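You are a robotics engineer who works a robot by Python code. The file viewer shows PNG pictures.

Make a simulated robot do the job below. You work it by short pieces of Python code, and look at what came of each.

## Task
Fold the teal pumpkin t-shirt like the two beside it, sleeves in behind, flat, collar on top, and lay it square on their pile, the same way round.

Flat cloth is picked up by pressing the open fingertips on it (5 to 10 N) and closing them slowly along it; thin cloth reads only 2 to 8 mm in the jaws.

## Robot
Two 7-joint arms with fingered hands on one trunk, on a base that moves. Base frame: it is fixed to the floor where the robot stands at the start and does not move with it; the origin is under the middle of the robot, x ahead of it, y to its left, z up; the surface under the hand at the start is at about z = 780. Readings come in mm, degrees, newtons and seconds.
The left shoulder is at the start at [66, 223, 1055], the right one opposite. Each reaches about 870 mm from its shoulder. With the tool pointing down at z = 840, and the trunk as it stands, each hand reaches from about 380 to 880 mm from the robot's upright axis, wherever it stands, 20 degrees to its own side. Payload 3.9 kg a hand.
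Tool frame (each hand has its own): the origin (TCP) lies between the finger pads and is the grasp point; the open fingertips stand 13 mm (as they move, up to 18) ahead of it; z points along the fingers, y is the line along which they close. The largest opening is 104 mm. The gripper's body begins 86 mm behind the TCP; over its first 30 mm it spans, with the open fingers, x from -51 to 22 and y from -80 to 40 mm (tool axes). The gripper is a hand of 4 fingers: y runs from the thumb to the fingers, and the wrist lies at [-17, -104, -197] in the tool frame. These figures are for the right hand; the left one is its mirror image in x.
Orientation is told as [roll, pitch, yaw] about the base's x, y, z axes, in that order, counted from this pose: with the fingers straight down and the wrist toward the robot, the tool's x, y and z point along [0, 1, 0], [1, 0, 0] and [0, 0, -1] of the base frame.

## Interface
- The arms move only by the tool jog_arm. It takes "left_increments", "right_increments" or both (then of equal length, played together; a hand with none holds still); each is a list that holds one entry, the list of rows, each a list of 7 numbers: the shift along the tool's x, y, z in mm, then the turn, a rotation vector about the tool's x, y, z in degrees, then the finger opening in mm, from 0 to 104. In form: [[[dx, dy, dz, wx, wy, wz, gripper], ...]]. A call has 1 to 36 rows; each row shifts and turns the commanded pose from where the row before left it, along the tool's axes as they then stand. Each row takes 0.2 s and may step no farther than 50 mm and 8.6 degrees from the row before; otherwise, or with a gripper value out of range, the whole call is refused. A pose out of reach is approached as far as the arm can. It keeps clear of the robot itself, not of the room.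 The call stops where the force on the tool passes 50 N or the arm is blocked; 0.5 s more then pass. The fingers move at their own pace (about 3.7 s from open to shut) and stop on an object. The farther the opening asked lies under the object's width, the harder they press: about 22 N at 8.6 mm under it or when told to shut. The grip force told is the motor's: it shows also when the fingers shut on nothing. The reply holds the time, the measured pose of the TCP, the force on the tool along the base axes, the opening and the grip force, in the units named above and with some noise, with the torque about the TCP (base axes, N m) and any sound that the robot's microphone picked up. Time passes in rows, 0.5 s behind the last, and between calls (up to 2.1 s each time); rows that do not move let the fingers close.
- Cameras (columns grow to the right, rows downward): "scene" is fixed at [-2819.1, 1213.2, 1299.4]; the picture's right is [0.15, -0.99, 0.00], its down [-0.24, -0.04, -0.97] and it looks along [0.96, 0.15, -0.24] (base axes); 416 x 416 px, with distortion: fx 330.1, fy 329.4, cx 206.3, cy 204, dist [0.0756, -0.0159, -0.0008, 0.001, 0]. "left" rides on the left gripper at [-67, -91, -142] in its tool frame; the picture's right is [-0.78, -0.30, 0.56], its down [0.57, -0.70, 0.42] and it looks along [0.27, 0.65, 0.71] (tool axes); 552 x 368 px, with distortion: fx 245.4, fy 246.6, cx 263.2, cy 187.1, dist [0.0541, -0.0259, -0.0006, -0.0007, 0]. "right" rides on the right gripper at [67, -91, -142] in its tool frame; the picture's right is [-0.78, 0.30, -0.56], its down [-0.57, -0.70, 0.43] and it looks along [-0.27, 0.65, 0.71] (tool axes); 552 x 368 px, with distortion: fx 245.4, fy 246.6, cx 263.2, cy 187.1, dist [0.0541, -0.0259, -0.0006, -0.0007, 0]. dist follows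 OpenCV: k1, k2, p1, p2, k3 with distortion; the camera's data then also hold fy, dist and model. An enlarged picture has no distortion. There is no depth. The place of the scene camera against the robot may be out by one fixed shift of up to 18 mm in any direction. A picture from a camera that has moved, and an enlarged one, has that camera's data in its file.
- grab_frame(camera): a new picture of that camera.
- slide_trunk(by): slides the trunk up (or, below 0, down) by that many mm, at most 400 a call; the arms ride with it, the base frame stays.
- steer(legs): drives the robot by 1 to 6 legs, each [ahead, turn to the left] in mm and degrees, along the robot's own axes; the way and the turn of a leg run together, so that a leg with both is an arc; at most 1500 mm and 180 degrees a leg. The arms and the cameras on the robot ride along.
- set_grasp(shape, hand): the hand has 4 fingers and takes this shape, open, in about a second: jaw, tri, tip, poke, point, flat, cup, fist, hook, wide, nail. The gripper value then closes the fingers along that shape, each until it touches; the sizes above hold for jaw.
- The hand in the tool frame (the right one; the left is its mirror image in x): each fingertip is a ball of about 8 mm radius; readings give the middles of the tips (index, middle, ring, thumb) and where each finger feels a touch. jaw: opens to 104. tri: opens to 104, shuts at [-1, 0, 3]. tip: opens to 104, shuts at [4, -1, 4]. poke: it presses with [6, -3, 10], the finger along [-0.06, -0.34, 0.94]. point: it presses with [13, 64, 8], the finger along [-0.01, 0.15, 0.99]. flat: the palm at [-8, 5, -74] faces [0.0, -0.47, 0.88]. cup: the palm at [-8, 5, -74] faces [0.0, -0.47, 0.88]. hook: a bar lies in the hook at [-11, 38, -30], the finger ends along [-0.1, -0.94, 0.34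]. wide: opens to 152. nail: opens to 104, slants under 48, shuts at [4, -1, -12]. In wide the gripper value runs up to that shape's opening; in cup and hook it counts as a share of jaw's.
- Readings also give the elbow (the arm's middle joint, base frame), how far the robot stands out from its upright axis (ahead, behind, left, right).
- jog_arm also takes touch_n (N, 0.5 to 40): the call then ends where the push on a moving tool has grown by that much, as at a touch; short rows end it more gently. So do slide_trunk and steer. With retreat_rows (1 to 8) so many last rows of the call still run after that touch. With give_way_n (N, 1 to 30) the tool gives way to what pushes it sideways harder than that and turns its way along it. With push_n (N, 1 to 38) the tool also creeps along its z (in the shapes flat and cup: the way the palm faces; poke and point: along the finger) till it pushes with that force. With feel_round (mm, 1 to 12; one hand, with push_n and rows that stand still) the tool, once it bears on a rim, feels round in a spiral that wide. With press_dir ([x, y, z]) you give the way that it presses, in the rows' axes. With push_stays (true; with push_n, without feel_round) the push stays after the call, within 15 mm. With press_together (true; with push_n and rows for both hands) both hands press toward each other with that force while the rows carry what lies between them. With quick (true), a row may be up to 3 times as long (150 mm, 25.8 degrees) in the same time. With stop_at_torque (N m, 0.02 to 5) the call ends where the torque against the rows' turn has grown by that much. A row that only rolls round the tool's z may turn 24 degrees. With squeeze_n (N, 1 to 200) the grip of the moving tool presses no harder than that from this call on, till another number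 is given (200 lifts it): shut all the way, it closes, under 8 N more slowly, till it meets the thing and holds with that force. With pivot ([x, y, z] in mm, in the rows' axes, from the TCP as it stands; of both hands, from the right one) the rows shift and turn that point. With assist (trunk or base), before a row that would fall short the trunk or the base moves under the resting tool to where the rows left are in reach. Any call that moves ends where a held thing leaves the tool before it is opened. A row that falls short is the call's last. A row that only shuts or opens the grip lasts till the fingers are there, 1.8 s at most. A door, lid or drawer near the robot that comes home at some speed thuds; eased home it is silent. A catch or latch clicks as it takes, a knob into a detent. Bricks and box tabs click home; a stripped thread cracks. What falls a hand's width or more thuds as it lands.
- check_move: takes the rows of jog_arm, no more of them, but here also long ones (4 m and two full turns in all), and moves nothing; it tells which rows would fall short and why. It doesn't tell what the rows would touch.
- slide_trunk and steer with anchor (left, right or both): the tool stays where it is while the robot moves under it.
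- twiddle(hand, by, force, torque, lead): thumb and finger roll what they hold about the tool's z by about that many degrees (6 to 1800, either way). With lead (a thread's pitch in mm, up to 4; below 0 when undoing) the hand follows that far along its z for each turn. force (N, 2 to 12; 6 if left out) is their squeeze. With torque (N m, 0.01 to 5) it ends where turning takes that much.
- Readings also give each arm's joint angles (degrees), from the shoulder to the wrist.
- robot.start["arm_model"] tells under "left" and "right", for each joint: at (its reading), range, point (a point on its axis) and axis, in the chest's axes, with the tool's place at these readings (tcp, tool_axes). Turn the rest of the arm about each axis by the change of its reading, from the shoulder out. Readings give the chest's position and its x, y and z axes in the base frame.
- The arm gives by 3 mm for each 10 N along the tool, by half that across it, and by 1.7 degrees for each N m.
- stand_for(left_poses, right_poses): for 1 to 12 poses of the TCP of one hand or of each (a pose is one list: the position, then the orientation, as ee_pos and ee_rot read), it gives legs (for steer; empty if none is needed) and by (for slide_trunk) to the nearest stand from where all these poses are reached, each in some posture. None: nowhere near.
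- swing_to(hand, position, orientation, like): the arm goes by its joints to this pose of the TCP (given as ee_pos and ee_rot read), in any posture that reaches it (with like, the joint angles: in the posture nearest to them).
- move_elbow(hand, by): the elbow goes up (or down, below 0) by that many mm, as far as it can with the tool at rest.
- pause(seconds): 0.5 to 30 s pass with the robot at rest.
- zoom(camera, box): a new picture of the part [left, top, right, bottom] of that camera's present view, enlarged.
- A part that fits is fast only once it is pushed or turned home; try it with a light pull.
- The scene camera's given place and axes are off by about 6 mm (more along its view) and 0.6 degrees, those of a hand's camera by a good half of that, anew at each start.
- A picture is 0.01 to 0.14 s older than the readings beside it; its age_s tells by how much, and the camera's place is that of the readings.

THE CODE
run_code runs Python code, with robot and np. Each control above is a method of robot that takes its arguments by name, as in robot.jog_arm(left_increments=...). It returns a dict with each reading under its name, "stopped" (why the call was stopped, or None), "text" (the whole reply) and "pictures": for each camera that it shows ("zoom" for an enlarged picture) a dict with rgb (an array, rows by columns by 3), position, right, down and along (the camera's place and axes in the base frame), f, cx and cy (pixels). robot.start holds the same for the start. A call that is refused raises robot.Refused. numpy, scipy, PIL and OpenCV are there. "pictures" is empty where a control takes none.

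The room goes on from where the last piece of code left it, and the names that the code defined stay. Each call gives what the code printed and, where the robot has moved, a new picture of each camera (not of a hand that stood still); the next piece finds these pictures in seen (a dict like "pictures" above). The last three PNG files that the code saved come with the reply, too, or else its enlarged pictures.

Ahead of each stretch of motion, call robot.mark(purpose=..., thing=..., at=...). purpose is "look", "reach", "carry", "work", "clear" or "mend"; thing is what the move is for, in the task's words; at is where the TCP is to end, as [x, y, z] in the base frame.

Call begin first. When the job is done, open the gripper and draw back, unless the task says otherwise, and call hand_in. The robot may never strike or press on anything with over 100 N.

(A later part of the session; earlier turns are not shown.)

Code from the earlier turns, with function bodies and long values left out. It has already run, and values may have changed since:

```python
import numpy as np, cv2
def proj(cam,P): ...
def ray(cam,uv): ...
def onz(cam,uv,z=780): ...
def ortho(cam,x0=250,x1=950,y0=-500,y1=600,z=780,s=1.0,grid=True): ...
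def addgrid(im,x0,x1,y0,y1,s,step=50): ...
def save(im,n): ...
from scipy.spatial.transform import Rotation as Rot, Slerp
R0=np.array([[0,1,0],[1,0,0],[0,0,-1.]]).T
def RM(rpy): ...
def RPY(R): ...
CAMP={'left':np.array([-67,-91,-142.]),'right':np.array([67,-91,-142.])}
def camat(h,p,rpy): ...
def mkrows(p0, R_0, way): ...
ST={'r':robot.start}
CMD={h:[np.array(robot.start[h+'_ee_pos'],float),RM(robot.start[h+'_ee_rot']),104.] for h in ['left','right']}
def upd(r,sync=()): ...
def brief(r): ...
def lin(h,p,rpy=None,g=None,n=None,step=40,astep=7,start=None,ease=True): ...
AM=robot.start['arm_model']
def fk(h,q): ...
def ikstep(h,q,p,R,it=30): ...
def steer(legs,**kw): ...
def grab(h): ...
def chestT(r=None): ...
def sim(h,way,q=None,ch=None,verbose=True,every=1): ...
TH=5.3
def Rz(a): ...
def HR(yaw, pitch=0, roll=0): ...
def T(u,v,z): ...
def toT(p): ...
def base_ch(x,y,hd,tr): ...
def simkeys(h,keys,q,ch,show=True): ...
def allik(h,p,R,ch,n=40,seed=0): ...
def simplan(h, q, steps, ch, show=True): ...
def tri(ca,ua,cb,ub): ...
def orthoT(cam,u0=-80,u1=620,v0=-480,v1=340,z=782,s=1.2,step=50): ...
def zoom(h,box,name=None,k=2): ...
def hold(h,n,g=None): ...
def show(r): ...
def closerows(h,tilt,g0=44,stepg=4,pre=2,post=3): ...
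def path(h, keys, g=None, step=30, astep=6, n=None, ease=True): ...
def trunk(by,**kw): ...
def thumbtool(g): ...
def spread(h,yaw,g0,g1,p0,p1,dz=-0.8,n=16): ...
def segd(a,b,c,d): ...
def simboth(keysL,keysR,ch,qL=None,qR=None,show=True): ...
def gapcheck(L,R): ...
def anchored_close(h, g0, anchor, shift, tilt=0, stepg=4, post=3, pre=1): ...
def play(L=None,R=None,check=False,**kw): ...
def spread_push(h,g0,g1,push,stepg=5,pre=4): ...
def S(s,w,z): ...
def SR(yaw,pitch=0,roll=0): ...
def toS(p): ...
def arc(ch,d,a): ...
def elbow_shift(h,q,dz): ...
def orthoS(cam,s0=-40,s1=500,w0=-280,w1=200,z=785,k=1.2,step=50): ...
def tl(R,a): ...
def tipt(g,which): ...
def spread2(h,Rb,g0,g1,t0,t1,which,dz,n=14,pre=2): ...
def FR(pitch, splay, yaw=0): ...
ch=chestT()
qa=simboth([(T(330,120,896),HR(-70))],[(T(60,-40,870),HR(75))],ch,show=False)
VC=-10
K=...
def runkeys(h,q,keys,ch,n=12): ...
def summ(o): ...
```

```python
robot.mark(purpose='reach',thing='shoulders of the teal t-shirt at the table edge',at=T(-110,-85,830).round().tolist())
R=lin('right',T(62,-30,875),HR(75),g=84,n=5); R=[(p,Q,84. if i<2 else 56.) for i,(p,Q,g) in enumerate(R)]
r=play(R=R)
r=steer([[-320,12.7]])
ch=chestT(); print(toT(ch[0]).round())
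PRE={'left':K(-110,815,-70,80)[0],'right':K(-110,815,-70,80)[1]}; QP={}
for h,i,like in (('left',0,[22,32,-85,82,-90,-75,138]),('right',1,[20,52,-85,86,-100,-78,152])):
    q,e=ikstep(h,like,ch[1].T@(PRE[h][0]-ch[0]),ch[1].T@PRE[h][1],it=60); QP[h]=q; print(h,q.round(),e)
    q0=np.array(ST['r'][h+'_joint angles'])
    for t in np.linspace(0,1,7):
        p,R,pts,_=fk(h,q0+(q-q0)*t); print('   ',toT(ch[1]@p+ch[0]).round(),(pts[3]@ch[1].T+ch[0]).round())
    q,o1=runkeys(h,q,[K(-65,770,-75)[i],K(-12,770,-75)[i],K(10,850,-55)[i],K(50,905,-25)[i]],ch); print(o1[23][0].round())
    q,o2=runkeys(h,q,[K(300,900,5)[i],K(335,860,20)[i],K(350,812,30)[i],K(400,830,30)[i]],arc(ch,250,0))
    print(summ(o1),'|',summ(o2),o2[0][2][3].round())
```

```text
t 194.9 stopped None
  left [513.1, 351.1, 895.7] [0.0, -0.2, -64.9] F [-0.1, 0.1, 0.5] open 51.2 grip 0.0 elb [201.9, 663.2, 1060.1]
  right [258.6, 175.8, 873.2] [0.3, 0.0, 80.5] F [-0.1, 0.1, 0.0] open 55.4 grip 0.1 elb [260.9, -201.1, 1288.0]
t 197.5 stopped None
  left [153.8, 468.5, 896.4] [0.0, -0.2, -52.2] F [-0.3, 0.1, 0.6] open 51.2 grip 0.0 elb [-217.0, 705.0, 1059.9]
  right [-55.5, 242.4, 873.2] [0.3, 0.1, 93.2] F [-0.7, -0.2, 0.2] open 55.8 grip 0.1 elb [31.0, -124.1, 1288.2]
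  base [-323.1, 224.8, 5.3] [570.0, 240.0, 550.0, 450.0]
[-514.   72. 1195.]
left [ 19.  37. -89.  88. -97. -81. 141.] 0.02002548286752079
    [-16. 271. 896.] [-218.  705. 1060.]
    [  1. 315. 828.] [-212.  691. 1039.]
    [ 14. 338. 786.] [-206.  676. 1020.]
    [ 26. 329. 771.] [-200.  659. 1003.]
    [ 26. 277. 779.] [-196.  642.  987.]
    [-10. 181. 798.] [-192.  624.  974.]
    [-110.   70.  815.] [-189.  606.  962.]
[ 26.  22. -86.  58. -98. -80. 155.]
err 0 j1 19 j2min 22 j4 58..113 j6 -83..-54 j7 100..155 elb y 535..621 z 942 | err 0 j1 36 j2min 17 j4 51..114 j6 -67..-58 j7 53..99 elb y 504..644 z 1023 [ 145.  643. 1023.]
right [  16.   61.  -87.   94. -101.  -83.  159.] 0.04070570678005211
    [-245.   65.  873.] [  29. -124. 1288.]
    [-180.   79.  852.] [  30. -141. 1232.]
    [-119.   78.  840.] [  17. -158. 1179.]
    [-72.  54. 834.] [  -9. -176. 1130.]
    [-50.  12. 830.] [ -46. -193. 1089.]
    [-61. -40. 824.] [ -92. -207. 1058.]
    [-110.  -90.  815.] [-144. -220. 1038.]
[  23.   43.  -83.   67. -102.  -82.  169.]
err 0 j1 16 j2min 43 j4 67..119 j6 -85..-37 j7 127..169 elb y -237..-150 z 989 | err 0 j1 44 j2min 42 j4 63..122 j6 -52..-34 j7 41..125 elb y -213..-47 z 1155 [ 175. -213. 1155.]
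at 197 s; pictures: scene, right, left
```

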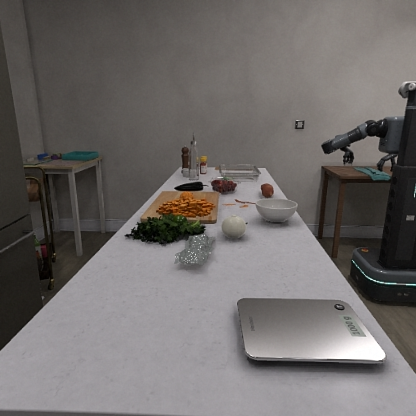

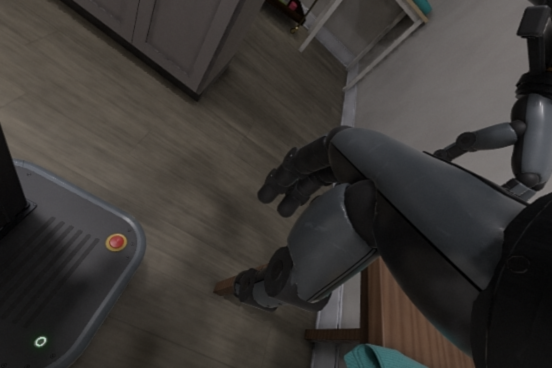

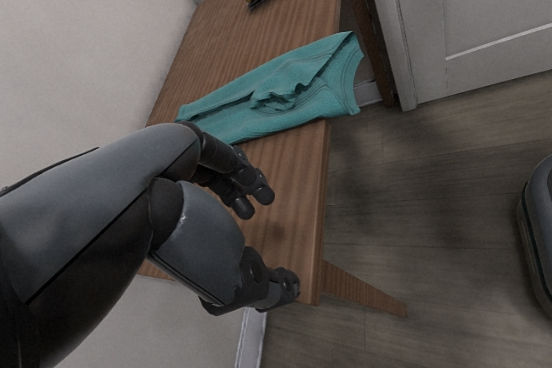

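```python
D1={h:grab(h) for h in ['left','right']}
Zl=zoom('left',[170,10,380,150],'a.png'); Zs=zoom('scene',[355,155,400,195],'b.png')
for mid in ((T(-150,200,900),FR(-30,-20,-15)),(T(-170,170,880),FR(-40,-25,0))):
    q,o=runkeys('left',ST['r']['left_joint angles'],[mid],ch,n=16); print(summ(o),q.round(),o[-1][2][3].round())
    for t in np.linspace(0,1,5):
        p,R,pts,_=fk('left',q+(QP['left']-q)*t); print('   ',toT(ch[1]@p+ch[0]).round(),(pts[3]@ch[1].T+ch[0]).round())
    q,o=runkeys('left',q,[PRE['left']],ch,n=16); print(summ(o),q.round(),o[-1][2][3].round())
    q,o=runkeys('left',q,[K(-65,770,-75)[0],K(-12,770,-75)[0],K(10,850,-55)[0],K(50,905,-25)[0]],ch); print(summ(o),o[23][0].round(),o[23][2][3].round())
```

```text
err 41 j1 -43 j2min 45 j4 126..144 j6 -61..-17 j7 -14..35 elb y 617..706 z 1015 [-43.  45. -24. 144.   1. -17.  35.] [-461.  617. 1038.]
    [-152.  208.  881.] [-461.  617. 1038.]
    [-141.  183.  793.] [-403.  620.  992.]
    [-117.  158.  752.] [-335.  619.  964.]
    [-92. 122. 768.] [-262.  614.  954.]
    [-110.   70.  815.] [-189.  606.  962.]
err 0 j1 -46 j2min -7 j4 94..143 j6 -16..43 j7 -3..33 elb y 372..603 z 956 [-40.  -7. -34.  94. -14.  43.  -3.] [-425.  372.  956.]
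err 1 j1 -39 j2min -23 j4 67..109 j6 -46..55 j7 -7..17 elb y 317..373 z 917 [-14. -13. -25.  67.  -6.  53.  -7.] [-304.  373.  917.]
err 9 j1 -58 j2min 17 j4 126..144 j6 -61..-3 j7 -13..7 elb y 462..705 z 992 [-58.  17. -34. 142.   6.  -3.   1.] [-524.  462. 1031.]
    [-170.  170.  880.] [-524.  462. 1031.]
    [-193.   59.  805.] [-457.  508.  971.]
    [-191.   37.  747.] [-372.  548.  938.]
    [-141.   58.  750.] [-279.  581.  935.]
    [-110.   70.  815.] [-189.  606.  962.]
err 0 j1 -57 j2min 2 j4 98..140 j6 -1..41 j7 -16..0 elb y 419..459 z 944 [-35.   2. -40.  98.   5.  41. -16.] [-422.  419.  944.]
err 10 j1 -34 j2min -23 j4 70..109 j6 -46..53 j7 -19..17 elb y 315..418 z 909 [-11.  -5. -35.  70.  11.  51. -16.] [-301.  410.  909.]
at 197 s; pictures: a.png, b.png
```

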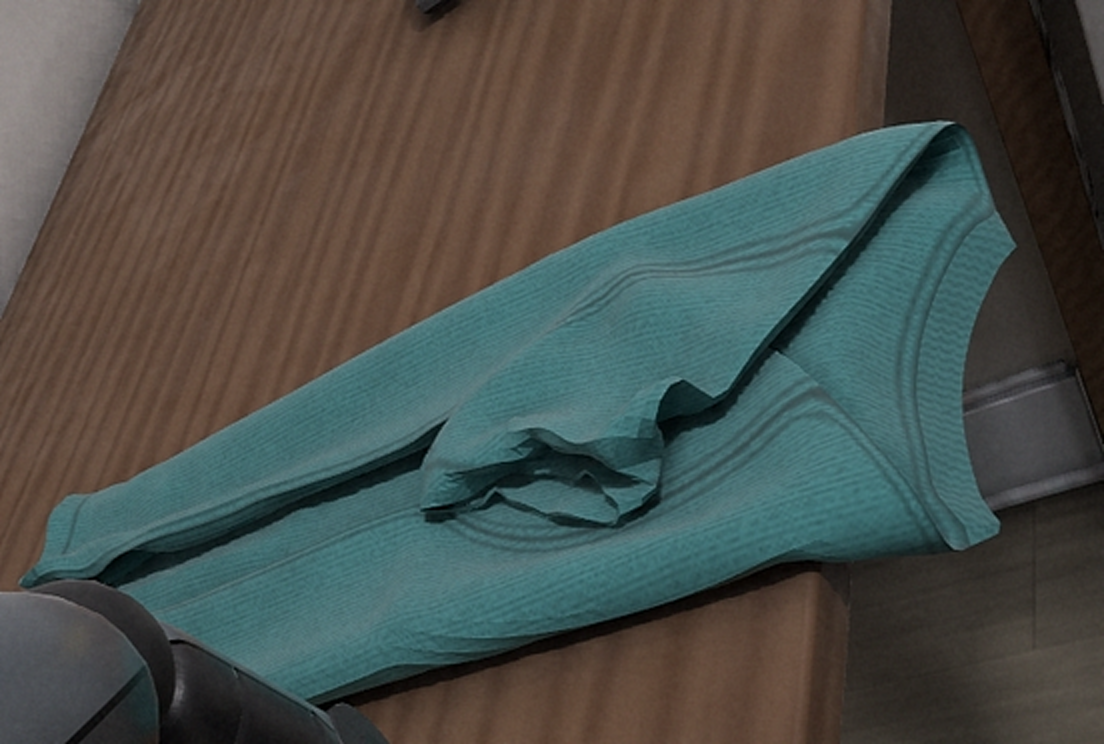

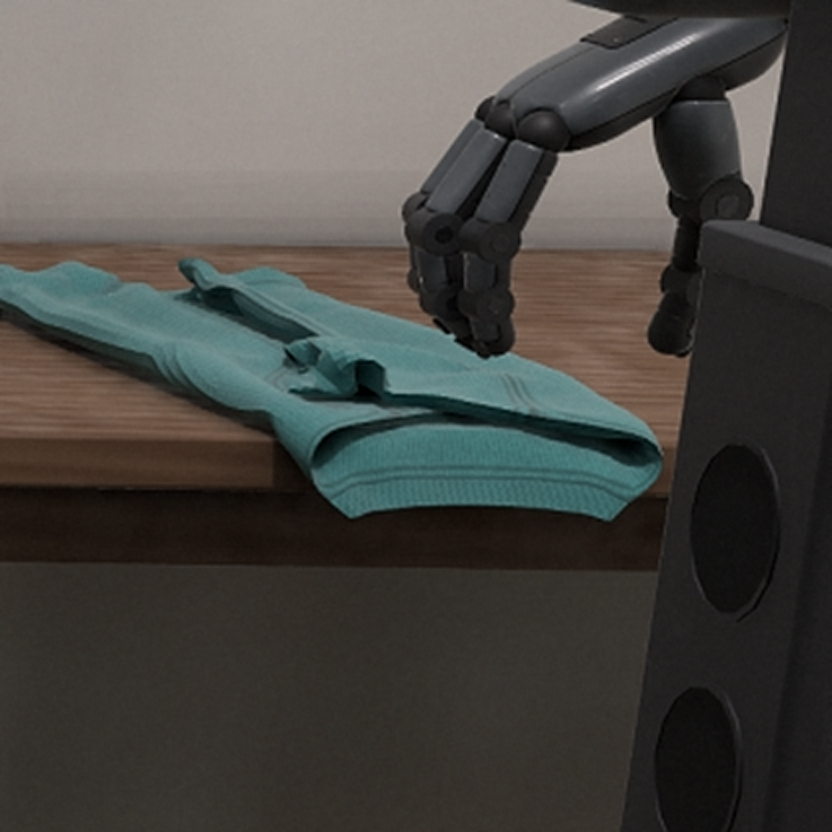

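```python
import inspect
cl=grab('left'); cr=grab('right')
save(cv2.resize(cl['rgb'],None,fx=2,fy=2,interpolation=cv2.INTER_CUBIC),'l.png')
save(cv2.resize(cr['rgb'],None,fx=2,fy=2,interpolation=cv2.INTER_CUBIC),'r.png')
Z=zoom('scene',[190,150,330,290],'s.png')
```

```text
at 197 s; pictures: l.png, r.png, s.png
```

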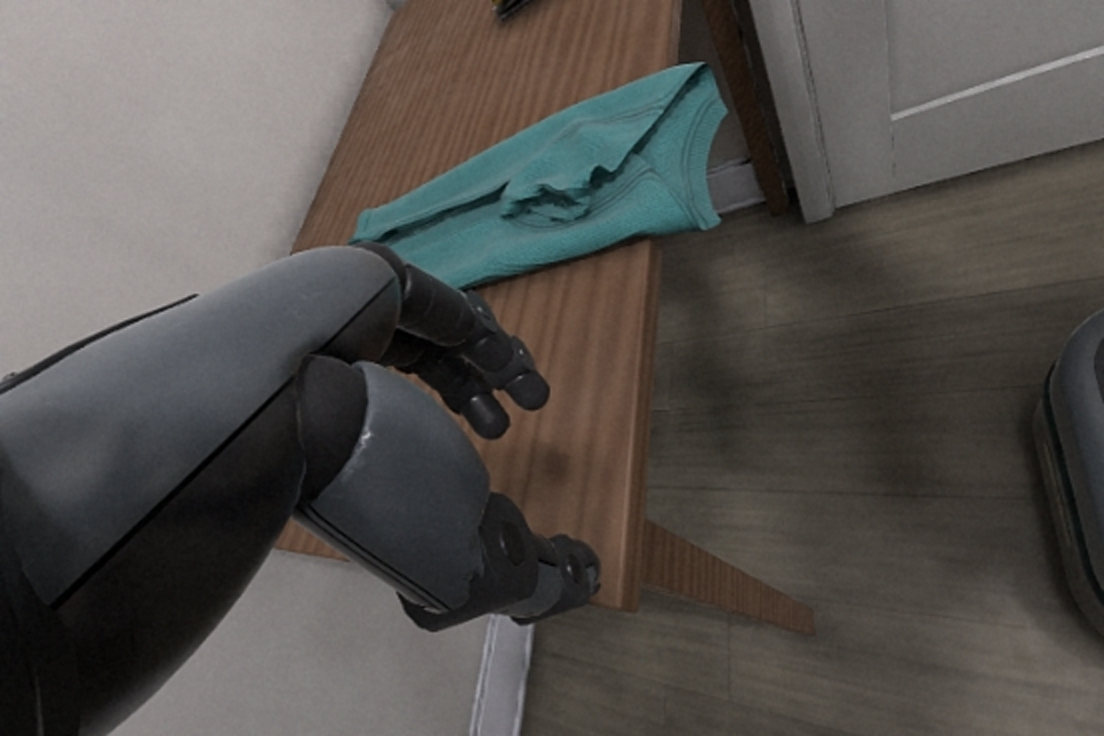

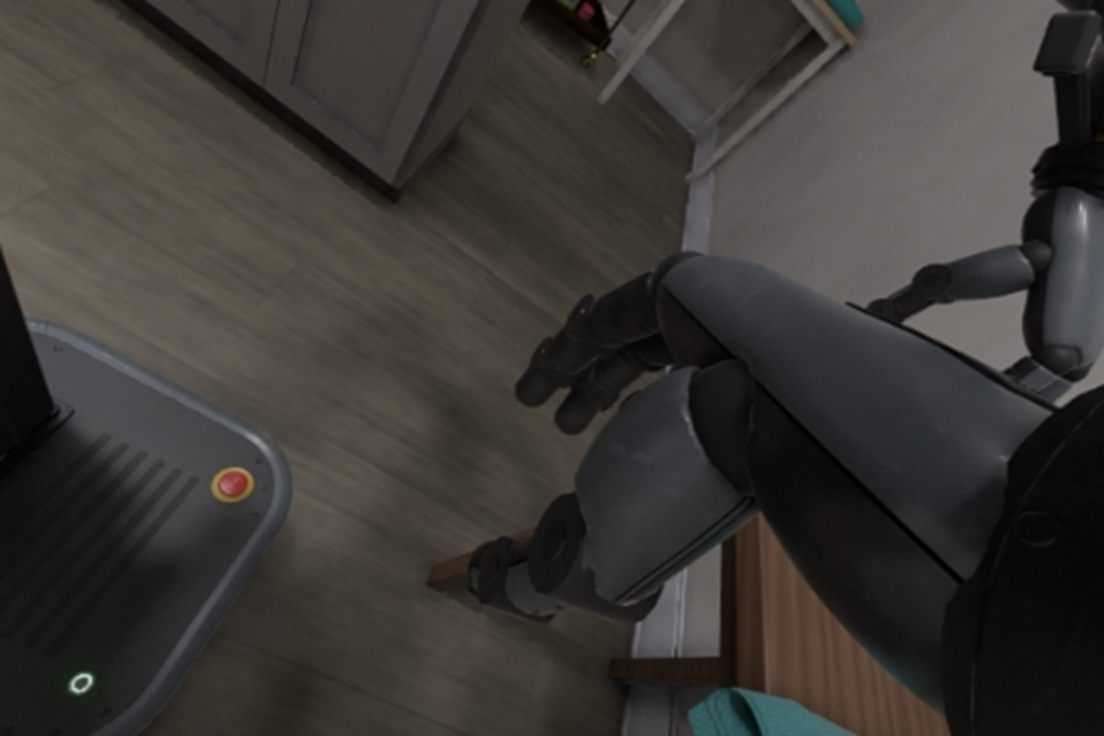

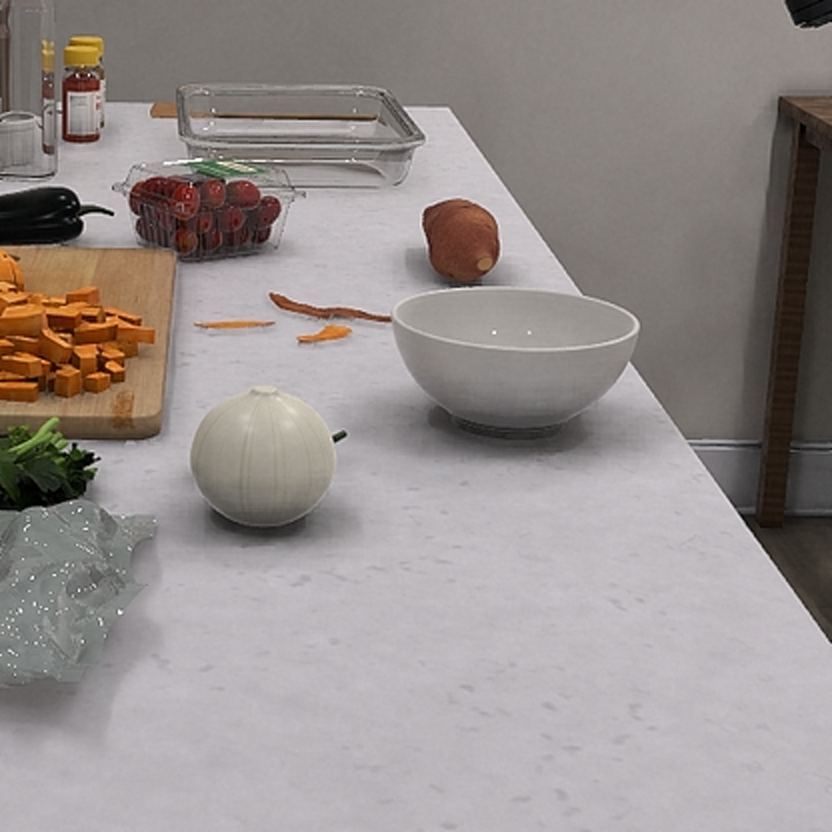

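```python
ch=chestT()
def swingsim(h,q0,q1,ch,n=10,pr=True):
    c,A=ch; out=[]
    for t in np.linspace(0,1,n+1):
        q=q0+(q1-q0)*t; p,R,pts,_=fk(h,q); P=A@p+c; Pt=pts@A.T+c; cam=P+A@R@CAMP[h]
        out.append((P,A@R,Pt))
        if pr: print('  ',toT(P).round(),'cam',toT(cam).round(),'elb',Pt[3].round(),'wr',toT(Pt[5]).round())
    return out
QF={}
for h in ['left','right']:
    q=QP[h].copy(); q[4]+=180; q[5]*=-1; q[6]-=180
    c,A=ch; p,R=PRE[h]
    q,e=ikstep(h,q,A.T@(p-c),A.T@R,it=100); QF[h]=q
    print(h,q.round(),e)
    swingsim(h,np.array(ST['r'][h+'_joint angles']),q,ch)
    print(np.round(AM[h]['axis'],2).tolist()); print(np.round(AM[h]['point']).tolist(), AM[h]['at'])
```

```text
left [ 17.  39. -88. 110.  85.  79. -60.] 0.0012342363132095008
   [-16. 271. 896.] cam [-122.  312. 1038.] elb [-218.  705. 1060.] wr [ -59.  369. 1092.]
   [-10. 214. 877.] cam [-124.  284.  999.] elb [-215.  697. 1048.] wr [ -63.  347. 1049.]
   [ -8. 163. 866.] cam [-131.  254.  963.] elb [-213.  689. 1037.] wr [ -73.  323. 1007.]
   [-10. 119. 859.] cam [-142.  222.  930.] elb [-210.  681. 1025.] wr [-88. 298. 967.]
   [-14.  84. 856.] cam [-156.  189.  900.] elb [-208.  672. 1015.] wr [-108.  273.  930.]
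   [-21.  59. 854.] cam [-172.  158.  874.] elb [-206.  663. 1005.] wr [-133.  248.  896.]
   [-31.  44. 851.] cam [-192.  128.  851.] elb [-205.  653.  996.] wr [-163.  224.  865.]
   [-44.  38. 845.] cam [-213.  102.  831.] elb [-203.  644.  987.] wr [-196.  202.  838.]
   [-61.  41. 837.] cam [-237.   81.  813.] elb [-202.  634.  979.] wr [-233.  182.  814.]
   [-83.  52. 827.] cam [-262.   65.  798.] elb [-202.  625.  971.] wr [-273.  166.  794.]
   [-110.   70.  815.] cam [-288.   56.  783.] elb [-201.  615.  964.] wr [-314.  153.  778.]
[[0.0, -0.96, -0.3], [0.98, 0.06, -0.2], [0.13, -0.93, 0.35], [0.61, -0.2, -0.76], [-0.67, 0.37, -0.64], [-0.3, -0.93, -0.22], [-0.6, 0.01, 0.8]]
[[70.0, 153.0, 0.0], [66.0, 223.0, 1.0], [54.0, 303.0, -30.0], [51.0, 500.0, -84.0], [136.0, 487.0, -12.0], [311.0, 458.0, 150.0], [344.0, 458.0, 106.0]] [-12.21, 68.8, 47.87, 130.91, 80.27, -95.87, 21.91]
right [ 13.  63. -87. 116.  79.  81. -41.] 0.0007595666191613489
   [-245.   65.  873.] cam [-315.  -22. 1015.] elb [  29. -124. 1288.] wr [-232.  -39. 1070.]
   [-271.   81.  865.] cam [-312.  -27. 1005.] elb [  31. -135. 1254.] wr [-220.  -40. 1045.]
   [-289.  100.  867.] cam [-308.  -30.  992.] elb [  27. -147. 1220.] wr [-211.  -44. 1019.]
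   [-295.  119.  877.] cam [-304.  -33.  975.] elb [  18. -158. 1187.] wr [-205.  -51.  990.]
   [-286.  134.  889.] cam [-302.  -35.  954.] elb [   4. -170. 1156.] wr [-204.  -61.  960.]
   [-263.  140.  901.] cam [-300.  -35.  931.] elb [ -15. -181. 1128.] wr [-207.  -74.  928.]
   [-227.  133.  905.] cam [-299.  -34.  905.] elb [ -37. -192. 1103.] wr [-215.  -90.  895.]
   [-185.  107.  900.] cam [-297.  -34.  879.] elb [ -63. -202. 1082.] wr [-230. -109.  863.]
   [-145.   61.  882.] cam [-293.  -38.  850.] elb [ -92. -212. 1064.] wr [-251. -129.  832.]
   [-116.   -6.  852.] cam [-289.  -50.  818.] elb [-123. -220. 1052.] wr [-279. -151.  803.]
   [-110.  -90.  815.] cam [-288.  -75.  783.] elb [-156. -227. 1043.] wr [-314. -173.  778.]
[[0.0, -0.96, 0.3], [0.19, -0.29, -0.94], [0.89, -0.35, 0.29], [-0.34, -0.1, 0.94], [0.47, 0.84, 0.26], [-0.67, 0.54, -0.51], [0.6, -0.0, -0.8]]
[[70.0, -154.0, 0.0], [90.0, -216.0, 23.0], [168.0, -246.0, 48.0], [357.0, -288.0, 112.0], [433.0, -213.0, 148.0], [501.0, 15.0, 177.0], [534.0, 15.0, 134.0]] [100.8, 41.74, -65.74, 78.1, -107.76, 85.76, -122.07]
at 197 s; pictures: none, as the robot has not moved
```

```python
def whole(Q,d=250):
    k1=[K(-65,775,-78),K(-12,770,-75),K(10,850,-55),K(50,905,-25)]
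    k2=[K(300,900,5),K(335,860,20),K(350,812,30),K(400,820,30),K(410,900,15)]
    for i,h in enumerate(['left','right']):
        q=Q[h]
        for k in k1:
            q,o=runkeys(h,q,[k[i]],ch); print(h,toT(k[i][0]).round(),summ(o),q.round())
        ch2=arc(ch,d,0)
        for k in k2:
            q,o=runkeys(h,q,[k[i]],ch2); print(h,toT(k[i][0]).round(),summ(o),q.round())
whole(QF); print(); whole(QP)
```

```text
left [-65.  48. 775.] err 0 j1 17 j2min 26 j4 86..109 j6 79..83 j7 -59..-50 elb y 555..612 z 941 [ 20.  26. -89.  86.  79.  83. -50.]
left [-12.  48. 770.] err 0 j1 20 j2min 24 j4 82..86 j6 78..83 j7 -50..-46 elb y 547..555 z 941 [ 24.  24. -85.  82.  84.  78. -46.]
left [ 10.  48. 850.] err 0 j1 24 j2min 25 j4 84..114 j6 61..77 j7 -69..-47 elb y 553..616 z 949 [ 27.  39. -72. 114. 120.  61. -69.]
left [ 50.  48. 905.] err 113 j1 14 j2min 22 j4 115..119 j6 55..61 j7 -133..-71 elb y 551..632 z 936 [  14.   22.  -28.  116.  164.   55. -133.]
left [300.  48. 900.] err 71 j1 2 j2min -23 j4 105..116 j6 55..84 j7 -172..-138 elb y 366..557 z 910 [  14.  -23.    4.  105.  164.   84. -172.]
left [335.  48. 860.] err 45 j1 15 j2min -23 j4 83..104 j6 84..89 j7 -172..-172 elb y 369..371 z 944 [  33.  -23.   21.   83.  164.   89. -172.]
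left [350.  48. 812.] err 8 j1 33 j2min -23 j4 62..82 j6 86..89 j7 -172..-172 elb y 371..379 z 979 [  44.  -21.   33.   62.  164.   86. -172.]
left [400.  48. 820.] err 0 j1 45 j2min -21 j4 38..61 j6 78..86 j7 -172..-171 elb y 380..412 z 1008 [  59.  -12.   42.   38.  164.   78. -171.]
left [410.  48. 900.] err 21 j1 49 j2min -21 j4 41..68 j6 79..82 j7 -172..-171 elb y 375..408 z 1023 [  49.  -21.   32.   68.  164.   82. -172.]
right [-65. -68. 775.] err 0 j1 13 j2min 47 j4 94..115 j6 81..86 j7 -41..-36 elb y -225..-173 z 990 [ 16.  47. -86.  94.  75.  86. -36.]
right [-12. -68. 770.] err 0 j1 17 j2min 45 j4 90..94 j6 80..85 j7 -35..-32 elb y -172..-161 z 990 [ 21.  45. -84.  90.  80.  80. -32.]
right [ 10. -68. 850.] err 0 j1 21 j2min 47 j4 92..122 j6 58..78 j7 -48..-33 elb y -226..-166 z 995 [ 26.  66. -74. 122. 113.  58. -48.]
right [ 50. -68. 905.] err 39 j1 27 j2min 63 j4 123..127 j6 44..57 j7 -63..-27 elb y -235..-132 z 1084 [ 106.   63. -132.  124.  164.   49.  -27.]
right [300. -68. 900.] err 105 j1 110 j2min 36 j4 114..124 j6 14..48 j7 -24..20 elb y -95..39 z 1331 [ 130.   36. -147.  114.  164.   14.   20.]
right [335. -68. 860.] err 2 j1 115 j2min 36 j4 91..113 j6 -12..12 j7 20..23 elb y 18..36 z 1339 [ 115.   36. -146.   91.  162.  -12.   23.]
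right [350. -68. 812.] err 0 j1 101 j2min 33 j4 72..90 j6 -29..-13 j7 22..23 elb y 16..19 z 1268 [ 101.   33. -138.   72.  159.  -29.   22.]
right [400. -68. 820.] err 0 j1 94 j2min 29 j4 53..71 j6 -41..-30 j7 20..22 elb y 19..32 z 1227 [  94.   29. -132.   53.  157.  -41.   20.]
right [410. -68. 900.] err 0 j1 95 j2min 29 j4 55..78 j6 -39..-20 j7 21..23 elb y 18..30 z 1234 [ 112.   36. -142.   78.  159.  -20.   23.]

left [-65.  48. 775.] err 0 j1 19 j2min 24 j4 63..87 j6 -86..-81 j7 141..151 elb y 544..603 z 941 [  22.   24.  -88.   63. -101.  -86.  151.]
left [-12.  48. 770.] err 0 j1 23 j2min 22 j4 58..63 j6 -85..-80 j7 151..155 elb y 535..544 z 942 [ 26.  22. -85.  58. -98. -80. 155.]
left [ 10.  48. 850.] err 0 j1 26 j2min 23 j4 61..94 j6 -78..-59 j7 133..154 elb y 542..606 z 950 [ 26.  37. -77.  94. -74. -59. 133.]
left [ 50.  48. 905.] err 0 j1 26 j2min 38 j4 95..113 j6 -58..-54 j7 100..131 elb y 608..621 z 981 [ 36.  41. -68. 113. -16. -58. 100.]
left [300.  48. 900.] err 0 j1 36 j2min 41 j4 111..114 j6 -67..-58 j7 86..99 elb y 634..643 z 1022 [ 48.  41. -63. 111.  33. -67.  86.]
left [335.  48. 860.] err 0 j1 48 j2min 34 j4 91..110 j6 -67..-66 j7 74..85 elb y 596..632 z 1064 [ 54.  34. -61.  91.  54. -67.  74.]
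left [350.  48. 812.] err 0 j1 54 j2min 25 j4 71..90 j6 -67..-66 j7 63..73 elb y 552..594 z 1069 [ 57.  25. -62.  71.  65. -67.  63.]
left [400.  48. 820.] err 0 j1 57 j2min 16 j4 49..70 j6 -67..-65 j7 52..63 elb y 499..549 z 1070 [ 65.  16. -61.  49.  71. -65.  52.]
left [410.  48. 900.] err 0 j1 62 j2min 17 j4 52..76 j6 -65..-63 j7 53..66 elb y 505..565 z 1093 [ 62.  29. -60.  76.  57. -63.  66.]
right [-65. -68. 775.] err 0 j1 16 j2min 45 j4 71..93 j6 -88..-83 j7 160..165 elb y -217..-163 z 987 [  19.   45.  -85.   71. -105.  -88.  165.]
right [-12. -68. 770.] err 0 j1 19 j2min 43 j4 67..71 j6 -87..-82 j7 165..169 elb y -162..-150 z 987 [  23.   43.  -83.   67. -102.  -82.  169.]
right [ 10. -68. 850.] err 0 j1 23 j2min 45 j4 69..101 j6 -80..-58 j7 156..168 elb y -220..-156 z 993 [ 26.  64. -79. 101. -81. -58. 156.]
right [ 50. -68. 905.] err 0 j1 26 j2min 65 j4 102..119 j6 -56..-37 j7 127..155 elb y -237..-222 z 1073 [ 42.  76. -80. 119. -24. -37. 127.]
right [300. -68. 900.] err 0 j1 44 j2min 76 j4 120..122 j6 -36..-34 j7 94..125 elb y -213..-185 z 1155 [ 73.  76. -97. 120.  44. -34.  94.]
right [335. -68. 860.] err 0 j1 74 j2min 62 j4 101..119 j6 -37..-34 j7 68..93 elb y -182..-131 z 1224 [  80.   62. -100.  101.   82.  -37.   68.]
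right [350. -68. 812.] err 0 j1 75 j2min 50 j4 81..100 j6 -45..-37 j7 51..67 elb y -129..-87 z 1185 [ 75.  50. -96.  81. 100. -45.  51.]
right [400. -68. 820.] err 0 j1 75 j2min 41 j4 62..80 j6 -51..-45 j7 40..51 elb y -85..-44 z 1167 [ 75.  41. -91.  62. 106. -51.  40.]
right [410. -68. 900.] err 0 j1 75 j2min 42 j4 63..86 j6 -51..-39 j7 41..58 elb y -101..-48 z 1171 [ 82.  56. -96.  86.  90. -39.  58.]
at 197 s; pictures: none, as the robot has not moved
```

```python
c,A=ch
def handpts(h,P,R):
    sx=1 if h=='right' else -1
    L=np.array([[12*sx,40,12],[-35*sx,40,10],[0,-40,12],[0,0,13],[-51*sx,0,-60],[25*sx,0,-60],[0,-70,-90],[0,45,-60],list(CAMP[h])],float)
    return P+L@R.T
def tabdist(Pw):
    t=np.array([toT(p) for p in Pw]); du=np.maximum(-2-t[:,0],0); dv=np.maximum(t[:,1]-305,0); dz=np.maximum(t[:,2]-782,0)
    return np.sqrt(du**2+dv**2+dz**2).min()
q0=np.array(ST['r']['left_joint angles'])
for (u,v,z,p) in [(-110,70,815,-70),(-120,80,860,-60),(-120,90,880,-50),(-110,100,900,-45),(-100,110,900,-35),(-90,120,900,-25),(-130,100,900,-55)]:
    q,o=runkeys('left',QP['left'],[(T(u,v,z),FR(p,-20))],ch)
    s=swingsim('left',q0,q,ch,n=20,pr=False)
    d=min(tabdist(handpts('left',P,R)) for P,R,_ in s)
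    Ps=np.array([a[0] for a in s]); a,b=Ps[0],Ps[-1]; e=(b-a)/np.linalg.norm(b-a)
    dev=np.linalg.norm((Ps-a)-np.outer((Ps-a)@e,e),axis=1).max()
    print((u,v,z,p),q.round(),'err %.0f'%o[-1][1],'table gap %.0f'%d,'zmin %.0f'%Ps[:,2].min(),'dev %.0f'%dev,'len %.0f'%np.linalg.norm(np.diff(Ps,axis=0),axis=1).sum())
```

```text
(-110, 70, 815, -70) [ 19.  37. -89.  88. -97. -81. 141.] err 0 table gap 0 zmin 771 dev 142 len 467
(-120, 80, 860, -60) [ 18.  46. -87. 108. -87. -74. 131.] err 0 table gap 6 zmin 802 dev 100 len 387
(-120, 90, 880, -50) [ 17.  52. -85. 119. -75. -69. 125.] err 0 table gap 22 zmin 818 dev 80 len 330
(-110, 100, 900, -45) [ 18.  56. -83. 126. -67. -67. 121.] err 0 table gap 36 zmin 833 dev 64 len 291
(-100, 110, 900, -35) [ 19.  60. -80. 132. -52. -64. 116.] err 0 table gap 46 zmin 842 dev 55 len 248
(-90, 120, 900, -25) [ 22.  63. -77. 137. -34. -62. 111.] err 0 table gap 57 zmin 854 dev 44 len 209
(-130, 100, 900, -55) [ 17.  55. -86. 121. -81. -72. 126.] err 0 table gap 27 zmin 825 dev 71 len 335
at 197 s; pictures: none, as the robot has not moved
```

```python
s=swingsim('right',np.array(ST['r']['right_joint angles']),QP['right'],ch,n=20,pr=False)
print('right table gap',min(tabdist(handpts('right',P,R)) for P,R,_ in s),'elbow ymin',min(a[2][3][1] for a in s),'wrist ymin',min(a[2][5][1] for a in s))
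p,R=PRE['right']
robot.mark(purpose='reach',thing="teal t-shirt's right shoulder",at=p.round().tolist())
r=robot.swing_to(hand='right',position=p.tolist(),orientation=list(map(float,RPY(R))),like=QP['right'].tolist()); upd(r,['right']); brief(r); print(r['right_joint angles'])
pl,Rl=T(-100,110,900),FR(-35,-20)
ql,o=runkeys('left',QP['left'],[(pl,Rl)],chestT())
robot.mark(purpose='reach',thing="teal t-shirt's left shoulder",at=pl.round().tolist())
r=robot.swing_to(hand='left',position=pl.tolist(),orientation=list(map(float,RPY(Rl))),like=ql.tolist()); upd(r,['left']); brief(r); print(r['left_joint angles'],r['chest position'])
```

```text
right table gap 53.75351159145366 elbow ymin -219.64419738151366 wrist ymin -1.2154194256726214
Traceback (most recent call last):
  File "code78", line 5, in <module>
    r=robot.swing_to(hand='right',position=p.tolist(),orientation=list(map(float,RPY(R))),like=QP['right'].tolist()); upd(r,['right']); brief(r); print(r['right_joint angles'])
Refused: it found no way there; nothing moved
at 197 s; pictures: scene
```

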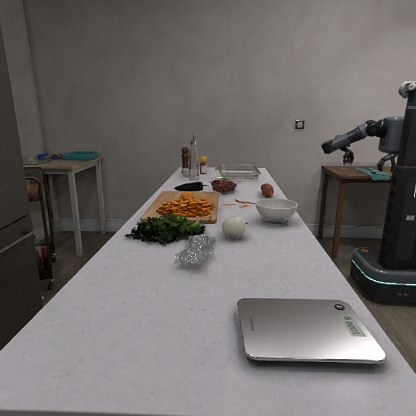

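```python
qr0=np.array(ST['r']['right_joint angles'])
s=swingsim('right',qr0,QP['right'],ch,n=10)
print(RPY(PRE['right'][1]), np.abs(RM(RPY(PRE['right'][1]))-PRE['right'][1]).max())
for keys in ([ (T(-110,-90,815),FR(-70,20)) ],
             [ (T(-120,-60,890),HR(35,0,10)), (T(-110,-90,880),FR(-30,20)),(T(-110,-90,815),FR(-70,20)) ],
             [ (T(-120,-90,900),FR(0,20)), (T(-110,-90,815),FR(-70,20)) ]):
    q=qr0
    for k in keys:
        q,o=runkeys('right',q,[k],ch,n=20); print(toT(k[0]).round(),summ(o),q.round())
    print()
```

```text
[-245.   65.  873.] cam [-315.  -22. 1015.] elb [  29. -124. 1288.] wr [-232.  -39. 1070.]
   [-206.   75.  859.] cam [-301.   -8.  990.] elb [  31. -134. 1255.] wr [-225.  -39. 1050.]
   [-167.   80.  849.] cam [-285.    5.  964.] elb [  28. -144. 1221.] wr [-221.  -42. 1028.]
   [-130.   80.  842.] cam [-268.   15.  940.] elb [  20. -155. 1189.] wr [-219.  -47. 1003.]
   [-98.  71. 837.] cam [-252.   20.  916.] elb [   8. -165. 1159.] wr [-219.  -55.  975.]
   [-72.  54. 834.] cam [-239.   20.  893.] elb [  -9. -176. 1130.] wr [-223.  -66.  945.]
   [-55.  31. 831.] cam [-230.   12.  871.] elb [ -30. -186. 1104.] wr [-230.  -80.  913.]
   [-49.   2. 829.] cam [-229.   -2.  849.] elb [ -54. -196. 1082.] wr [-242.  -98.  879.]
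   [-56. -29. 825.] cam [-237.  -22.  827.] elb [ -82. -205. 1063.] wr [-259. -119.  845.]
   [-76. -61. 821.] cam [-256.  -46.  805.] elb [-112. -213. 1049.] wr [-283. -144.  811.]
   [-110.  -90.  815.] cam [-288.  -75.  783.] elb [-144. -220. 1038.] wr [-314. -173.  778.]
[ 20.  -70.    5.3] 2.220446049250313e-16
[-110.  -90.  815.] err 0 j1 -1 j2min 58 j4 94..144 j6 -72..-6 j7 70..163 elb y -269..-147 z 1020 [  -1.   58.  -64.   94. -114.  -72.  163.]

[-120.  -60.  890.] err 2 j1 82 j2min 60 j4 141..144 j6 -20..-17 j7 71..95 elb y -247..-132 z 1264 [  82.   93. -127.  141.   -7.  -20.   95.]
[-110.  -90.  880.] err 0 j1 47 j2min 90 j4 134..141 j6 -55..-20 j7 98..150 elb y -263..-249 z 1200 [  47.   90. -110.  134.  -60.  -55.  150.]
[-110.  -90.  815.] err 0 j1 32 j2min 59 j4 93..133 j6 -94..-57 j7 151..158 elb y -261..-203 z 1054 [  32.   59. -108.   93.  -90.  -94.  158.]

[-120.  -90.  900.] err 18 j1 93 j2min 61 j4 144..144 j6 -33..-17 j7 72..130 elb y -249..-136 z 1277 [  98.   97. -147.  144.  -11.  -33.  130.]
[-110.  -90.  815.] err 0 j1 47 j2min 52 j4 93..143 j6 -107..-34 j7 134..160 elb y -250..-167 z 1070 [  47.   52. -130.   93.  -76. -107.  160.]
at 197 s; pictures: none, as the robot has not moved
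```

```python
keys=[(T(-150,10,865),Slerp([0,1],Rot.from_matrix([CMD['right'][1],FR(-70,20)]))(0.45).as_matrix()),PRE['right']]
WR=path('right',keys,g=56,step=30,astep=6.5)
print(len(WR)); o=sim('right',WR,every=3); print(summ(o))
ext=lin('right',*K(-12,770,-75)[1],start=WR[-1],n=5)
print(play(R=WR+ext,check=True))
```

```text
18
right [-46. 239. 873.] err 0 [  95.   63. -135.  144.   -4.  -18.   70.] elb [  19. -147. 1273.] wr [ -31.  127. 1066.]
right [-10. 226. 872.] err 0 [  70.   77. -119.  141.  -23.  -17.   74.] elb [ -41. -218. 1212.] wr [ -32.   83. 1042.]
right [ 30. 207. 868.] err 0 [ 18.  80. -70. 132. -61.  -8. 100.] elb [-144. -261. 1129.] wr [-41.  40. 999.]
right [ 61. 179. 858.] err 0 [-32.  37. -23. 121. -66.  19.  73.] elb [-356. -157.  986.] wr [-60.   9. 937.]
right [ 79. 146. 841.] err 0 [-41.  10. -15. 111. -52.  35.  47.] elb [-411.  -34.  963.] wr [-82.  -6. 867.]
right [ 90. 116. 824.] err 0 [-41.  -3. -10. 101. -41.  47.  35.] elb [-405.   30.  957.] wr [-97.  -5. 807.]
right [ 94. 100. 815.] err 0 [-39.  -8.  -8.  96. -35.  53.  31.] elb [-394.   51.  953.] wr [-102.   -1.  778.]
err 0 j1 -42 j2min -8 j4 96..144 j6 -18..53 j7 31..104 elb y -261..51 z 953
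every row is in reach
right fingertips at the last pose, as now bent (base frame): [[198.0, 142.0, 804.0], [207.0, 123.0, 803.0], [214.0, 102.0, 801.0], [183.0, 131.0, 734.0]]
{'stopped': None, 'text': 'every row is in reach\nright fingertips at the last pose, as now bent (base frame): [[198.0, 142.0, 804.0], [207.0, 123.0, 803.0], [214.0, 102.0, 801.0], [183.0, 131.0, 734.0]]', 'every row is in reach': '', 'right fingertips at the last pose, as now bent (base frame)': [[198.0, 142.0, 804.0], [207.0, 123.0, 803.0], [214.0, 102.0, 801.0], [183.0, 131.0, 734.0]], 'pictures': {}}
at 197 s; pictures: scene
```

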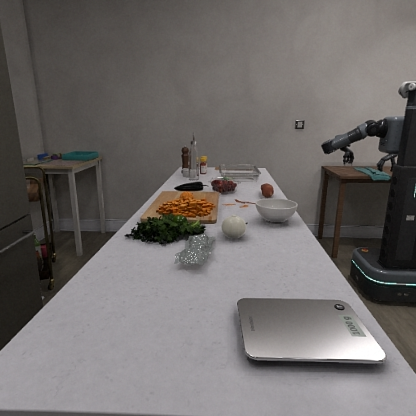

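```python
c,A=ch
def fkw(h,q,ch=None):
    c,A=ch or chestT(); p,R,_,_=fk(h,q); return A@p+c,A@R
cands={}
cands['js']=[fkw('right',qr0+(QP['right']-qr0)*t) for t in (0.2,0.4,0.6,0.8,1)]
cands['k2']=[(T(-150,-10,880),HR(50,-5,15)),(T(-110,-70,865),FR(-32,22,8)),PRE['right']]
cands['k3']=[(T(-160,20,870),HR(60,-8,18)),(T(-105,-35,850),HR(35,-30,20)),PRE['right']]
for nme,keys in cands.items():
    W=path('right',keys,g=56,step=30,astep=6.5); o=sim('right',W,verbose=False)
    W2=lin('right',*K(-12,770,-75)[1],start=W[-1],n=5); o2=sim('right',W2,q=o[-1][0],verbose=False)
    print(nme,len(W),summ(o),o[-1][0].round(),o2[-1][0].round(),'err',round(o2[-1][1]),'tab',min(tabdist(handpts('right',P,R)) for P,R,_ in W).round())
    gapcheck(hold('left',1),W)
```

```text
js 19 err 0 j1 23 j2min 60 j4 94..142 j6 -88..-19 j7 72..159 elb y -214..-133 z 1046 [ 23.  61. -97.  94. -96. -88. 159.] [ 28.  43. -93.  67. -95. -86. 168.] err 0 tab 53.0
left err 0 q [ 13.  62. -21. 124.  73. -63. -15.] elb [-218.  705. 1060.] ymin 705 zmin 1060
right err 0 q [ 23.  61. -97.  94. -96. -88. 159.] elb [-118. -214. 1046.] ymin -214 zmin 1046
arm gap 154  door gap 67
k2 22 err 0 j1 2 j2min 59 j4 94..144 j6 -74..-15 j7 71..162 elb y -274..-143 z 1023 [   2.   59.  -68.   94. -112.  -74.  162.] [  13.   42.  -67.   67. -115.  -74.  171.] err 0 tab 98.0
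left err 0 q [ 13.  62. -21. 124.  73. -63. -15.] elb [-218.  705. 1060.] ymin 705 zmin 1060
right err 0 q [   2.   59.  -68.   94. -112.  -74.  162.] elb [-194. -222. 1023.] ymin -274 zmin 1023
arm gap 218  door gap 54
k3 19 err 0 j1 -5 j2min 56 j4 95..143 j6 -69..-12 j7 71..164 elb y -262..-145 z 1014 [  -5.   56.  -58.   95. -118.  -69.  164.] [  10.   40.  -61.   68. -121.  -71.  172.] err 3 tab 94.0
left err 0 q [ 13.  62. -21. 124.  73. -63. -15.] elb [-218.  705. 1060.] ymin 705 zmin 1060
right err 0 q [  -5.   56.  -58.   95. -118.  -69.  164.] elb [-222. -219. 1014.] ymin -262 zmin 1014
arm gap 217  door gap 64
at 197 s; pictures: none, as the robot has not moved
```

```python
W=path('right',cands['js'],g=56,step=30,astep=6.5)
rc=play(R=W,check=True)
if 'every row' in rc['text']:
    robot.mark(purpose='reach',thing="teal t-shirt's right shoulder",at=W[-1][0].round().tolist())
    r=play(R=W); print(r['right_joint angles'],r['chest position'])
```

```text
every row is in reach
right fingertips at the last pose, as now bent (base frame): [[106.0, 112.0, 848.0], [114.0, 93.0, 846.0], [121.0, 71.0, 844.0], [85.0, 100.0, 780.0]]
t 201.7 stopped None
  left [154.6, 468.2, 895.6] [0.0, -0.2, -52.2] F [-0.3, 0.0, 0.6] open 51.2 grip 0.1 elb [-217.0, 705.0, 1059.9]
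  right [93.5, 100.4, 814.4] [20.7, -70.0, 4.9] F [0.3, -0.3, -0.2] open 55.8 grip 0.0 elb [-111.0, -211.8, 1047.9]
[24.9, 60.3, -98.8, 93.4, -95.2, -89.5, 158.8] [-322.7, 223.9, 1196.0]
at 202 s; pictures: scene, right
```

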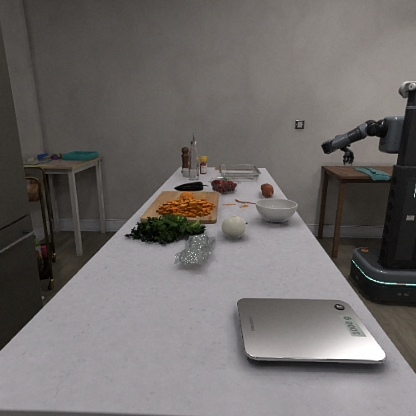

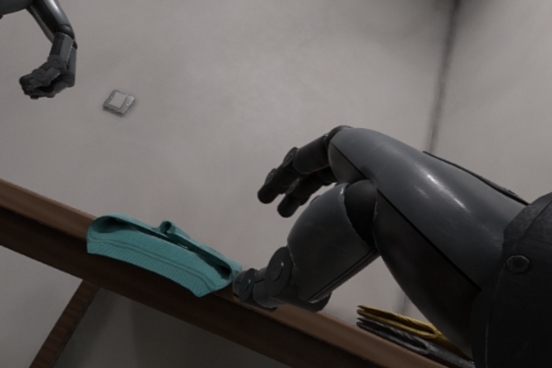

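```python
cR=grab('right'); print(toT(cR['position']))
ZR1=zoom('right',[70,180,270,320],'zr1.png')
ZR2=zoom('right',[335,270,495,368],'zr2.png')
ql0=np.array(ST['r']['left_joint angles']); ch=chestT()
pl,Rl=T(-100,110,900),FR(-35,-20)
ql,o=runkeys('left',QP['left'],[(pl,Rl)],ch)
keysL=[fkw('left',ql0+(ql-ql0)*t) for t in (0.2,0.4,0.6,0.8,1)]+[PRE['left']]
WL=path('left',keysL,g=56,step=30,astep=6.5); o=sim('left',WL,every=3); print(len(WL),summ(o),'tab',min(tabdist(handpts('left',P,R)) for P,R,_ in WL).round())
gapcheck(WL,hold('right',1))
```

```text
[-288.25242659  -75.99887214  782.4       ]
left [154. 470. 889.] err 0 [ 12.  61. -22. 125.  68. -63. -11.] elb [-220.  703. 1058.] wr [  99.  555. 1087.]
left [155. 472. 861.] err 0 [ 12.  58. -29. 125.  48. -65.   7.] elb [-218.  693. 1042.] wr [  88.  523. 1068.]
left [156. 459. 843.] err 0 [  8.  51. -36. 126.  20. -69.  28.] elb [-230.  668. 1006.] wr [  58.  474. 1043.]
left [150. 412. 849.] err 0 [ -1.  41. -40. 128. -10. -63.  45.] elb [-272.  627.  964.] wr [   3.  423. 1017.]
left [117. 343. 880.] err 0 [-14.  33. -44. 130. -36. -49.  61.] elb [-340.  583.  945.] wr [ -66.  383. 1002.]
left [ 77. 288. 898.] err 0 [-32.  22. -42. 126. -73. -22.  87.] elb [-426.  516.  954.] wr [-125.  352.  966.]
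left [ 73. 267. 861.] err 0 [ -20.   31.  -47.  110. -118.  -38.  138.] elb [-371.  572.  949.] wr [-141.  330.  870.]
left [ 79. 260. 815.] err 0 [ -11.   28.  -52.   90. -132.  -56.  153.] elb [-322.  564.  932.] wr [-132.  323.  778.]
22 err 0 j1 -32 j2min 22 j4 90..131 j6 -69..-21 j7 -11..153 elb y 516..703 z 932 tab 46.0
left err 0 q [ -11.   28.  -52.   90. -132.  -56.  153.] elb [-322.  564.  932.] ymin 516 zmin 932
right err 0 q [ 25.  60. -99.  94. -95. -90. 158.] elb [-111. -212. 1048.] ymin -212 zmin 1048
arm gap 75  door gap 78
at 202 s; pictures: zr1.png, zr2.png
```

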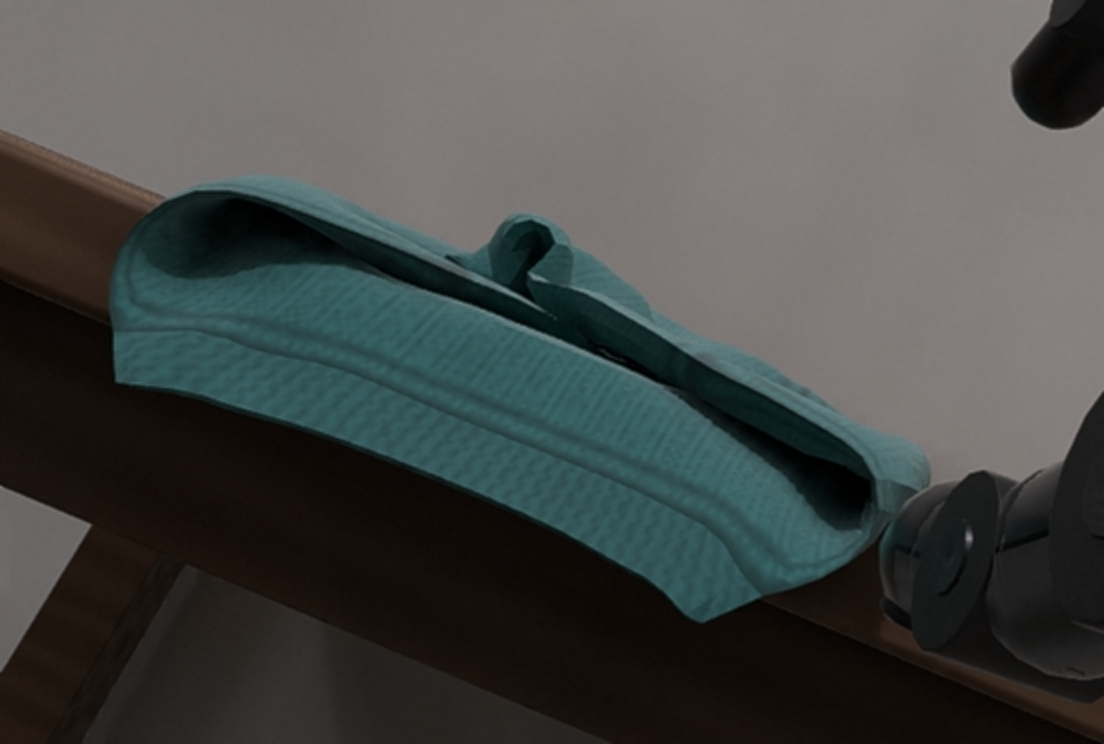

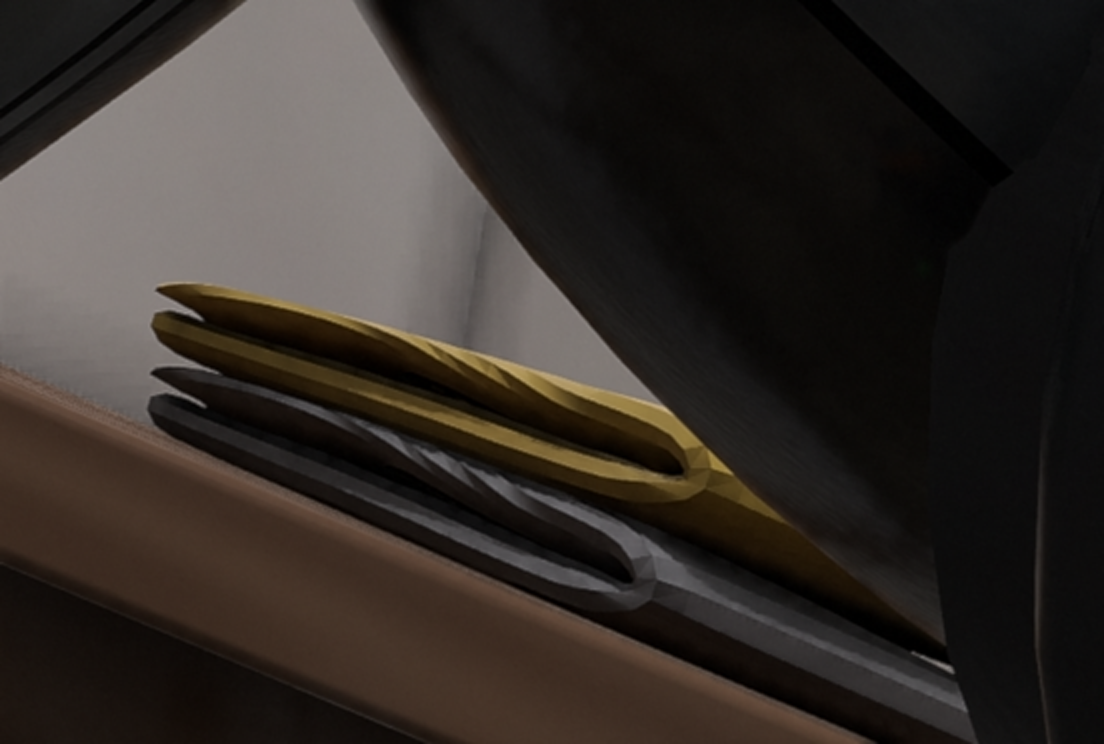

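```python
s=swingsim('left',ql0,ql,ch,n=20,pr=False)
gapcheck([(P,R,50) for P,R,_ in s],hold('right',1))
robot.mark(purpose='reach',thing="teal t-shirt's left shoulder",at=PRE['left'][0].round().tolist())
try:
    r=robot.swing_to(hand='left',position=pl.tolist(),orientation=list(map(float,RPY(Rl))),like=ql.tolist()); upd(r,['left']); brief(r); print(r['left_joint angles'],r['chest position'])
except robot.Refused as e:
    print('refused',e)
    whole({'left':sim('left',WL,verbose=False)[-1][0],'right':np.array(ST['r']['right_joint angles'])})
```

```text
left err 0 q [-24.  29. -46. 130. -54. -34.  77.] elb [-392.  558.  951.] ymin 558 zmin 946
right err 0 q [ 25.  60. -99.  94. -95. -90. 158.] elb [-111. -212. 1048.] ymin -212 zmin 1048
arm gap 148  door gap 78
t 204.9 stopped None
  left [85.2, 300.1, 899.7] [-19.8, -34.9, 5.2] F [0.0, 0.2, 0.4] open 51.2 grip 0.2 elb [-219.9, 687.0, 1031.0]
  right [94.0, 100.6, 814.5] [20.5, -69.9, 5.1] F [0.3, -0.6, -0.8] open 55.8 grip 0.0 elb [-111.0, -211.8, 1047.9]
[15.3, 58.8, -76.6, 132.2, -52.1, -62.1, 113.4] [-322.7, 224.0, 1195.7]
at 205 s; pictures: scene, left
```

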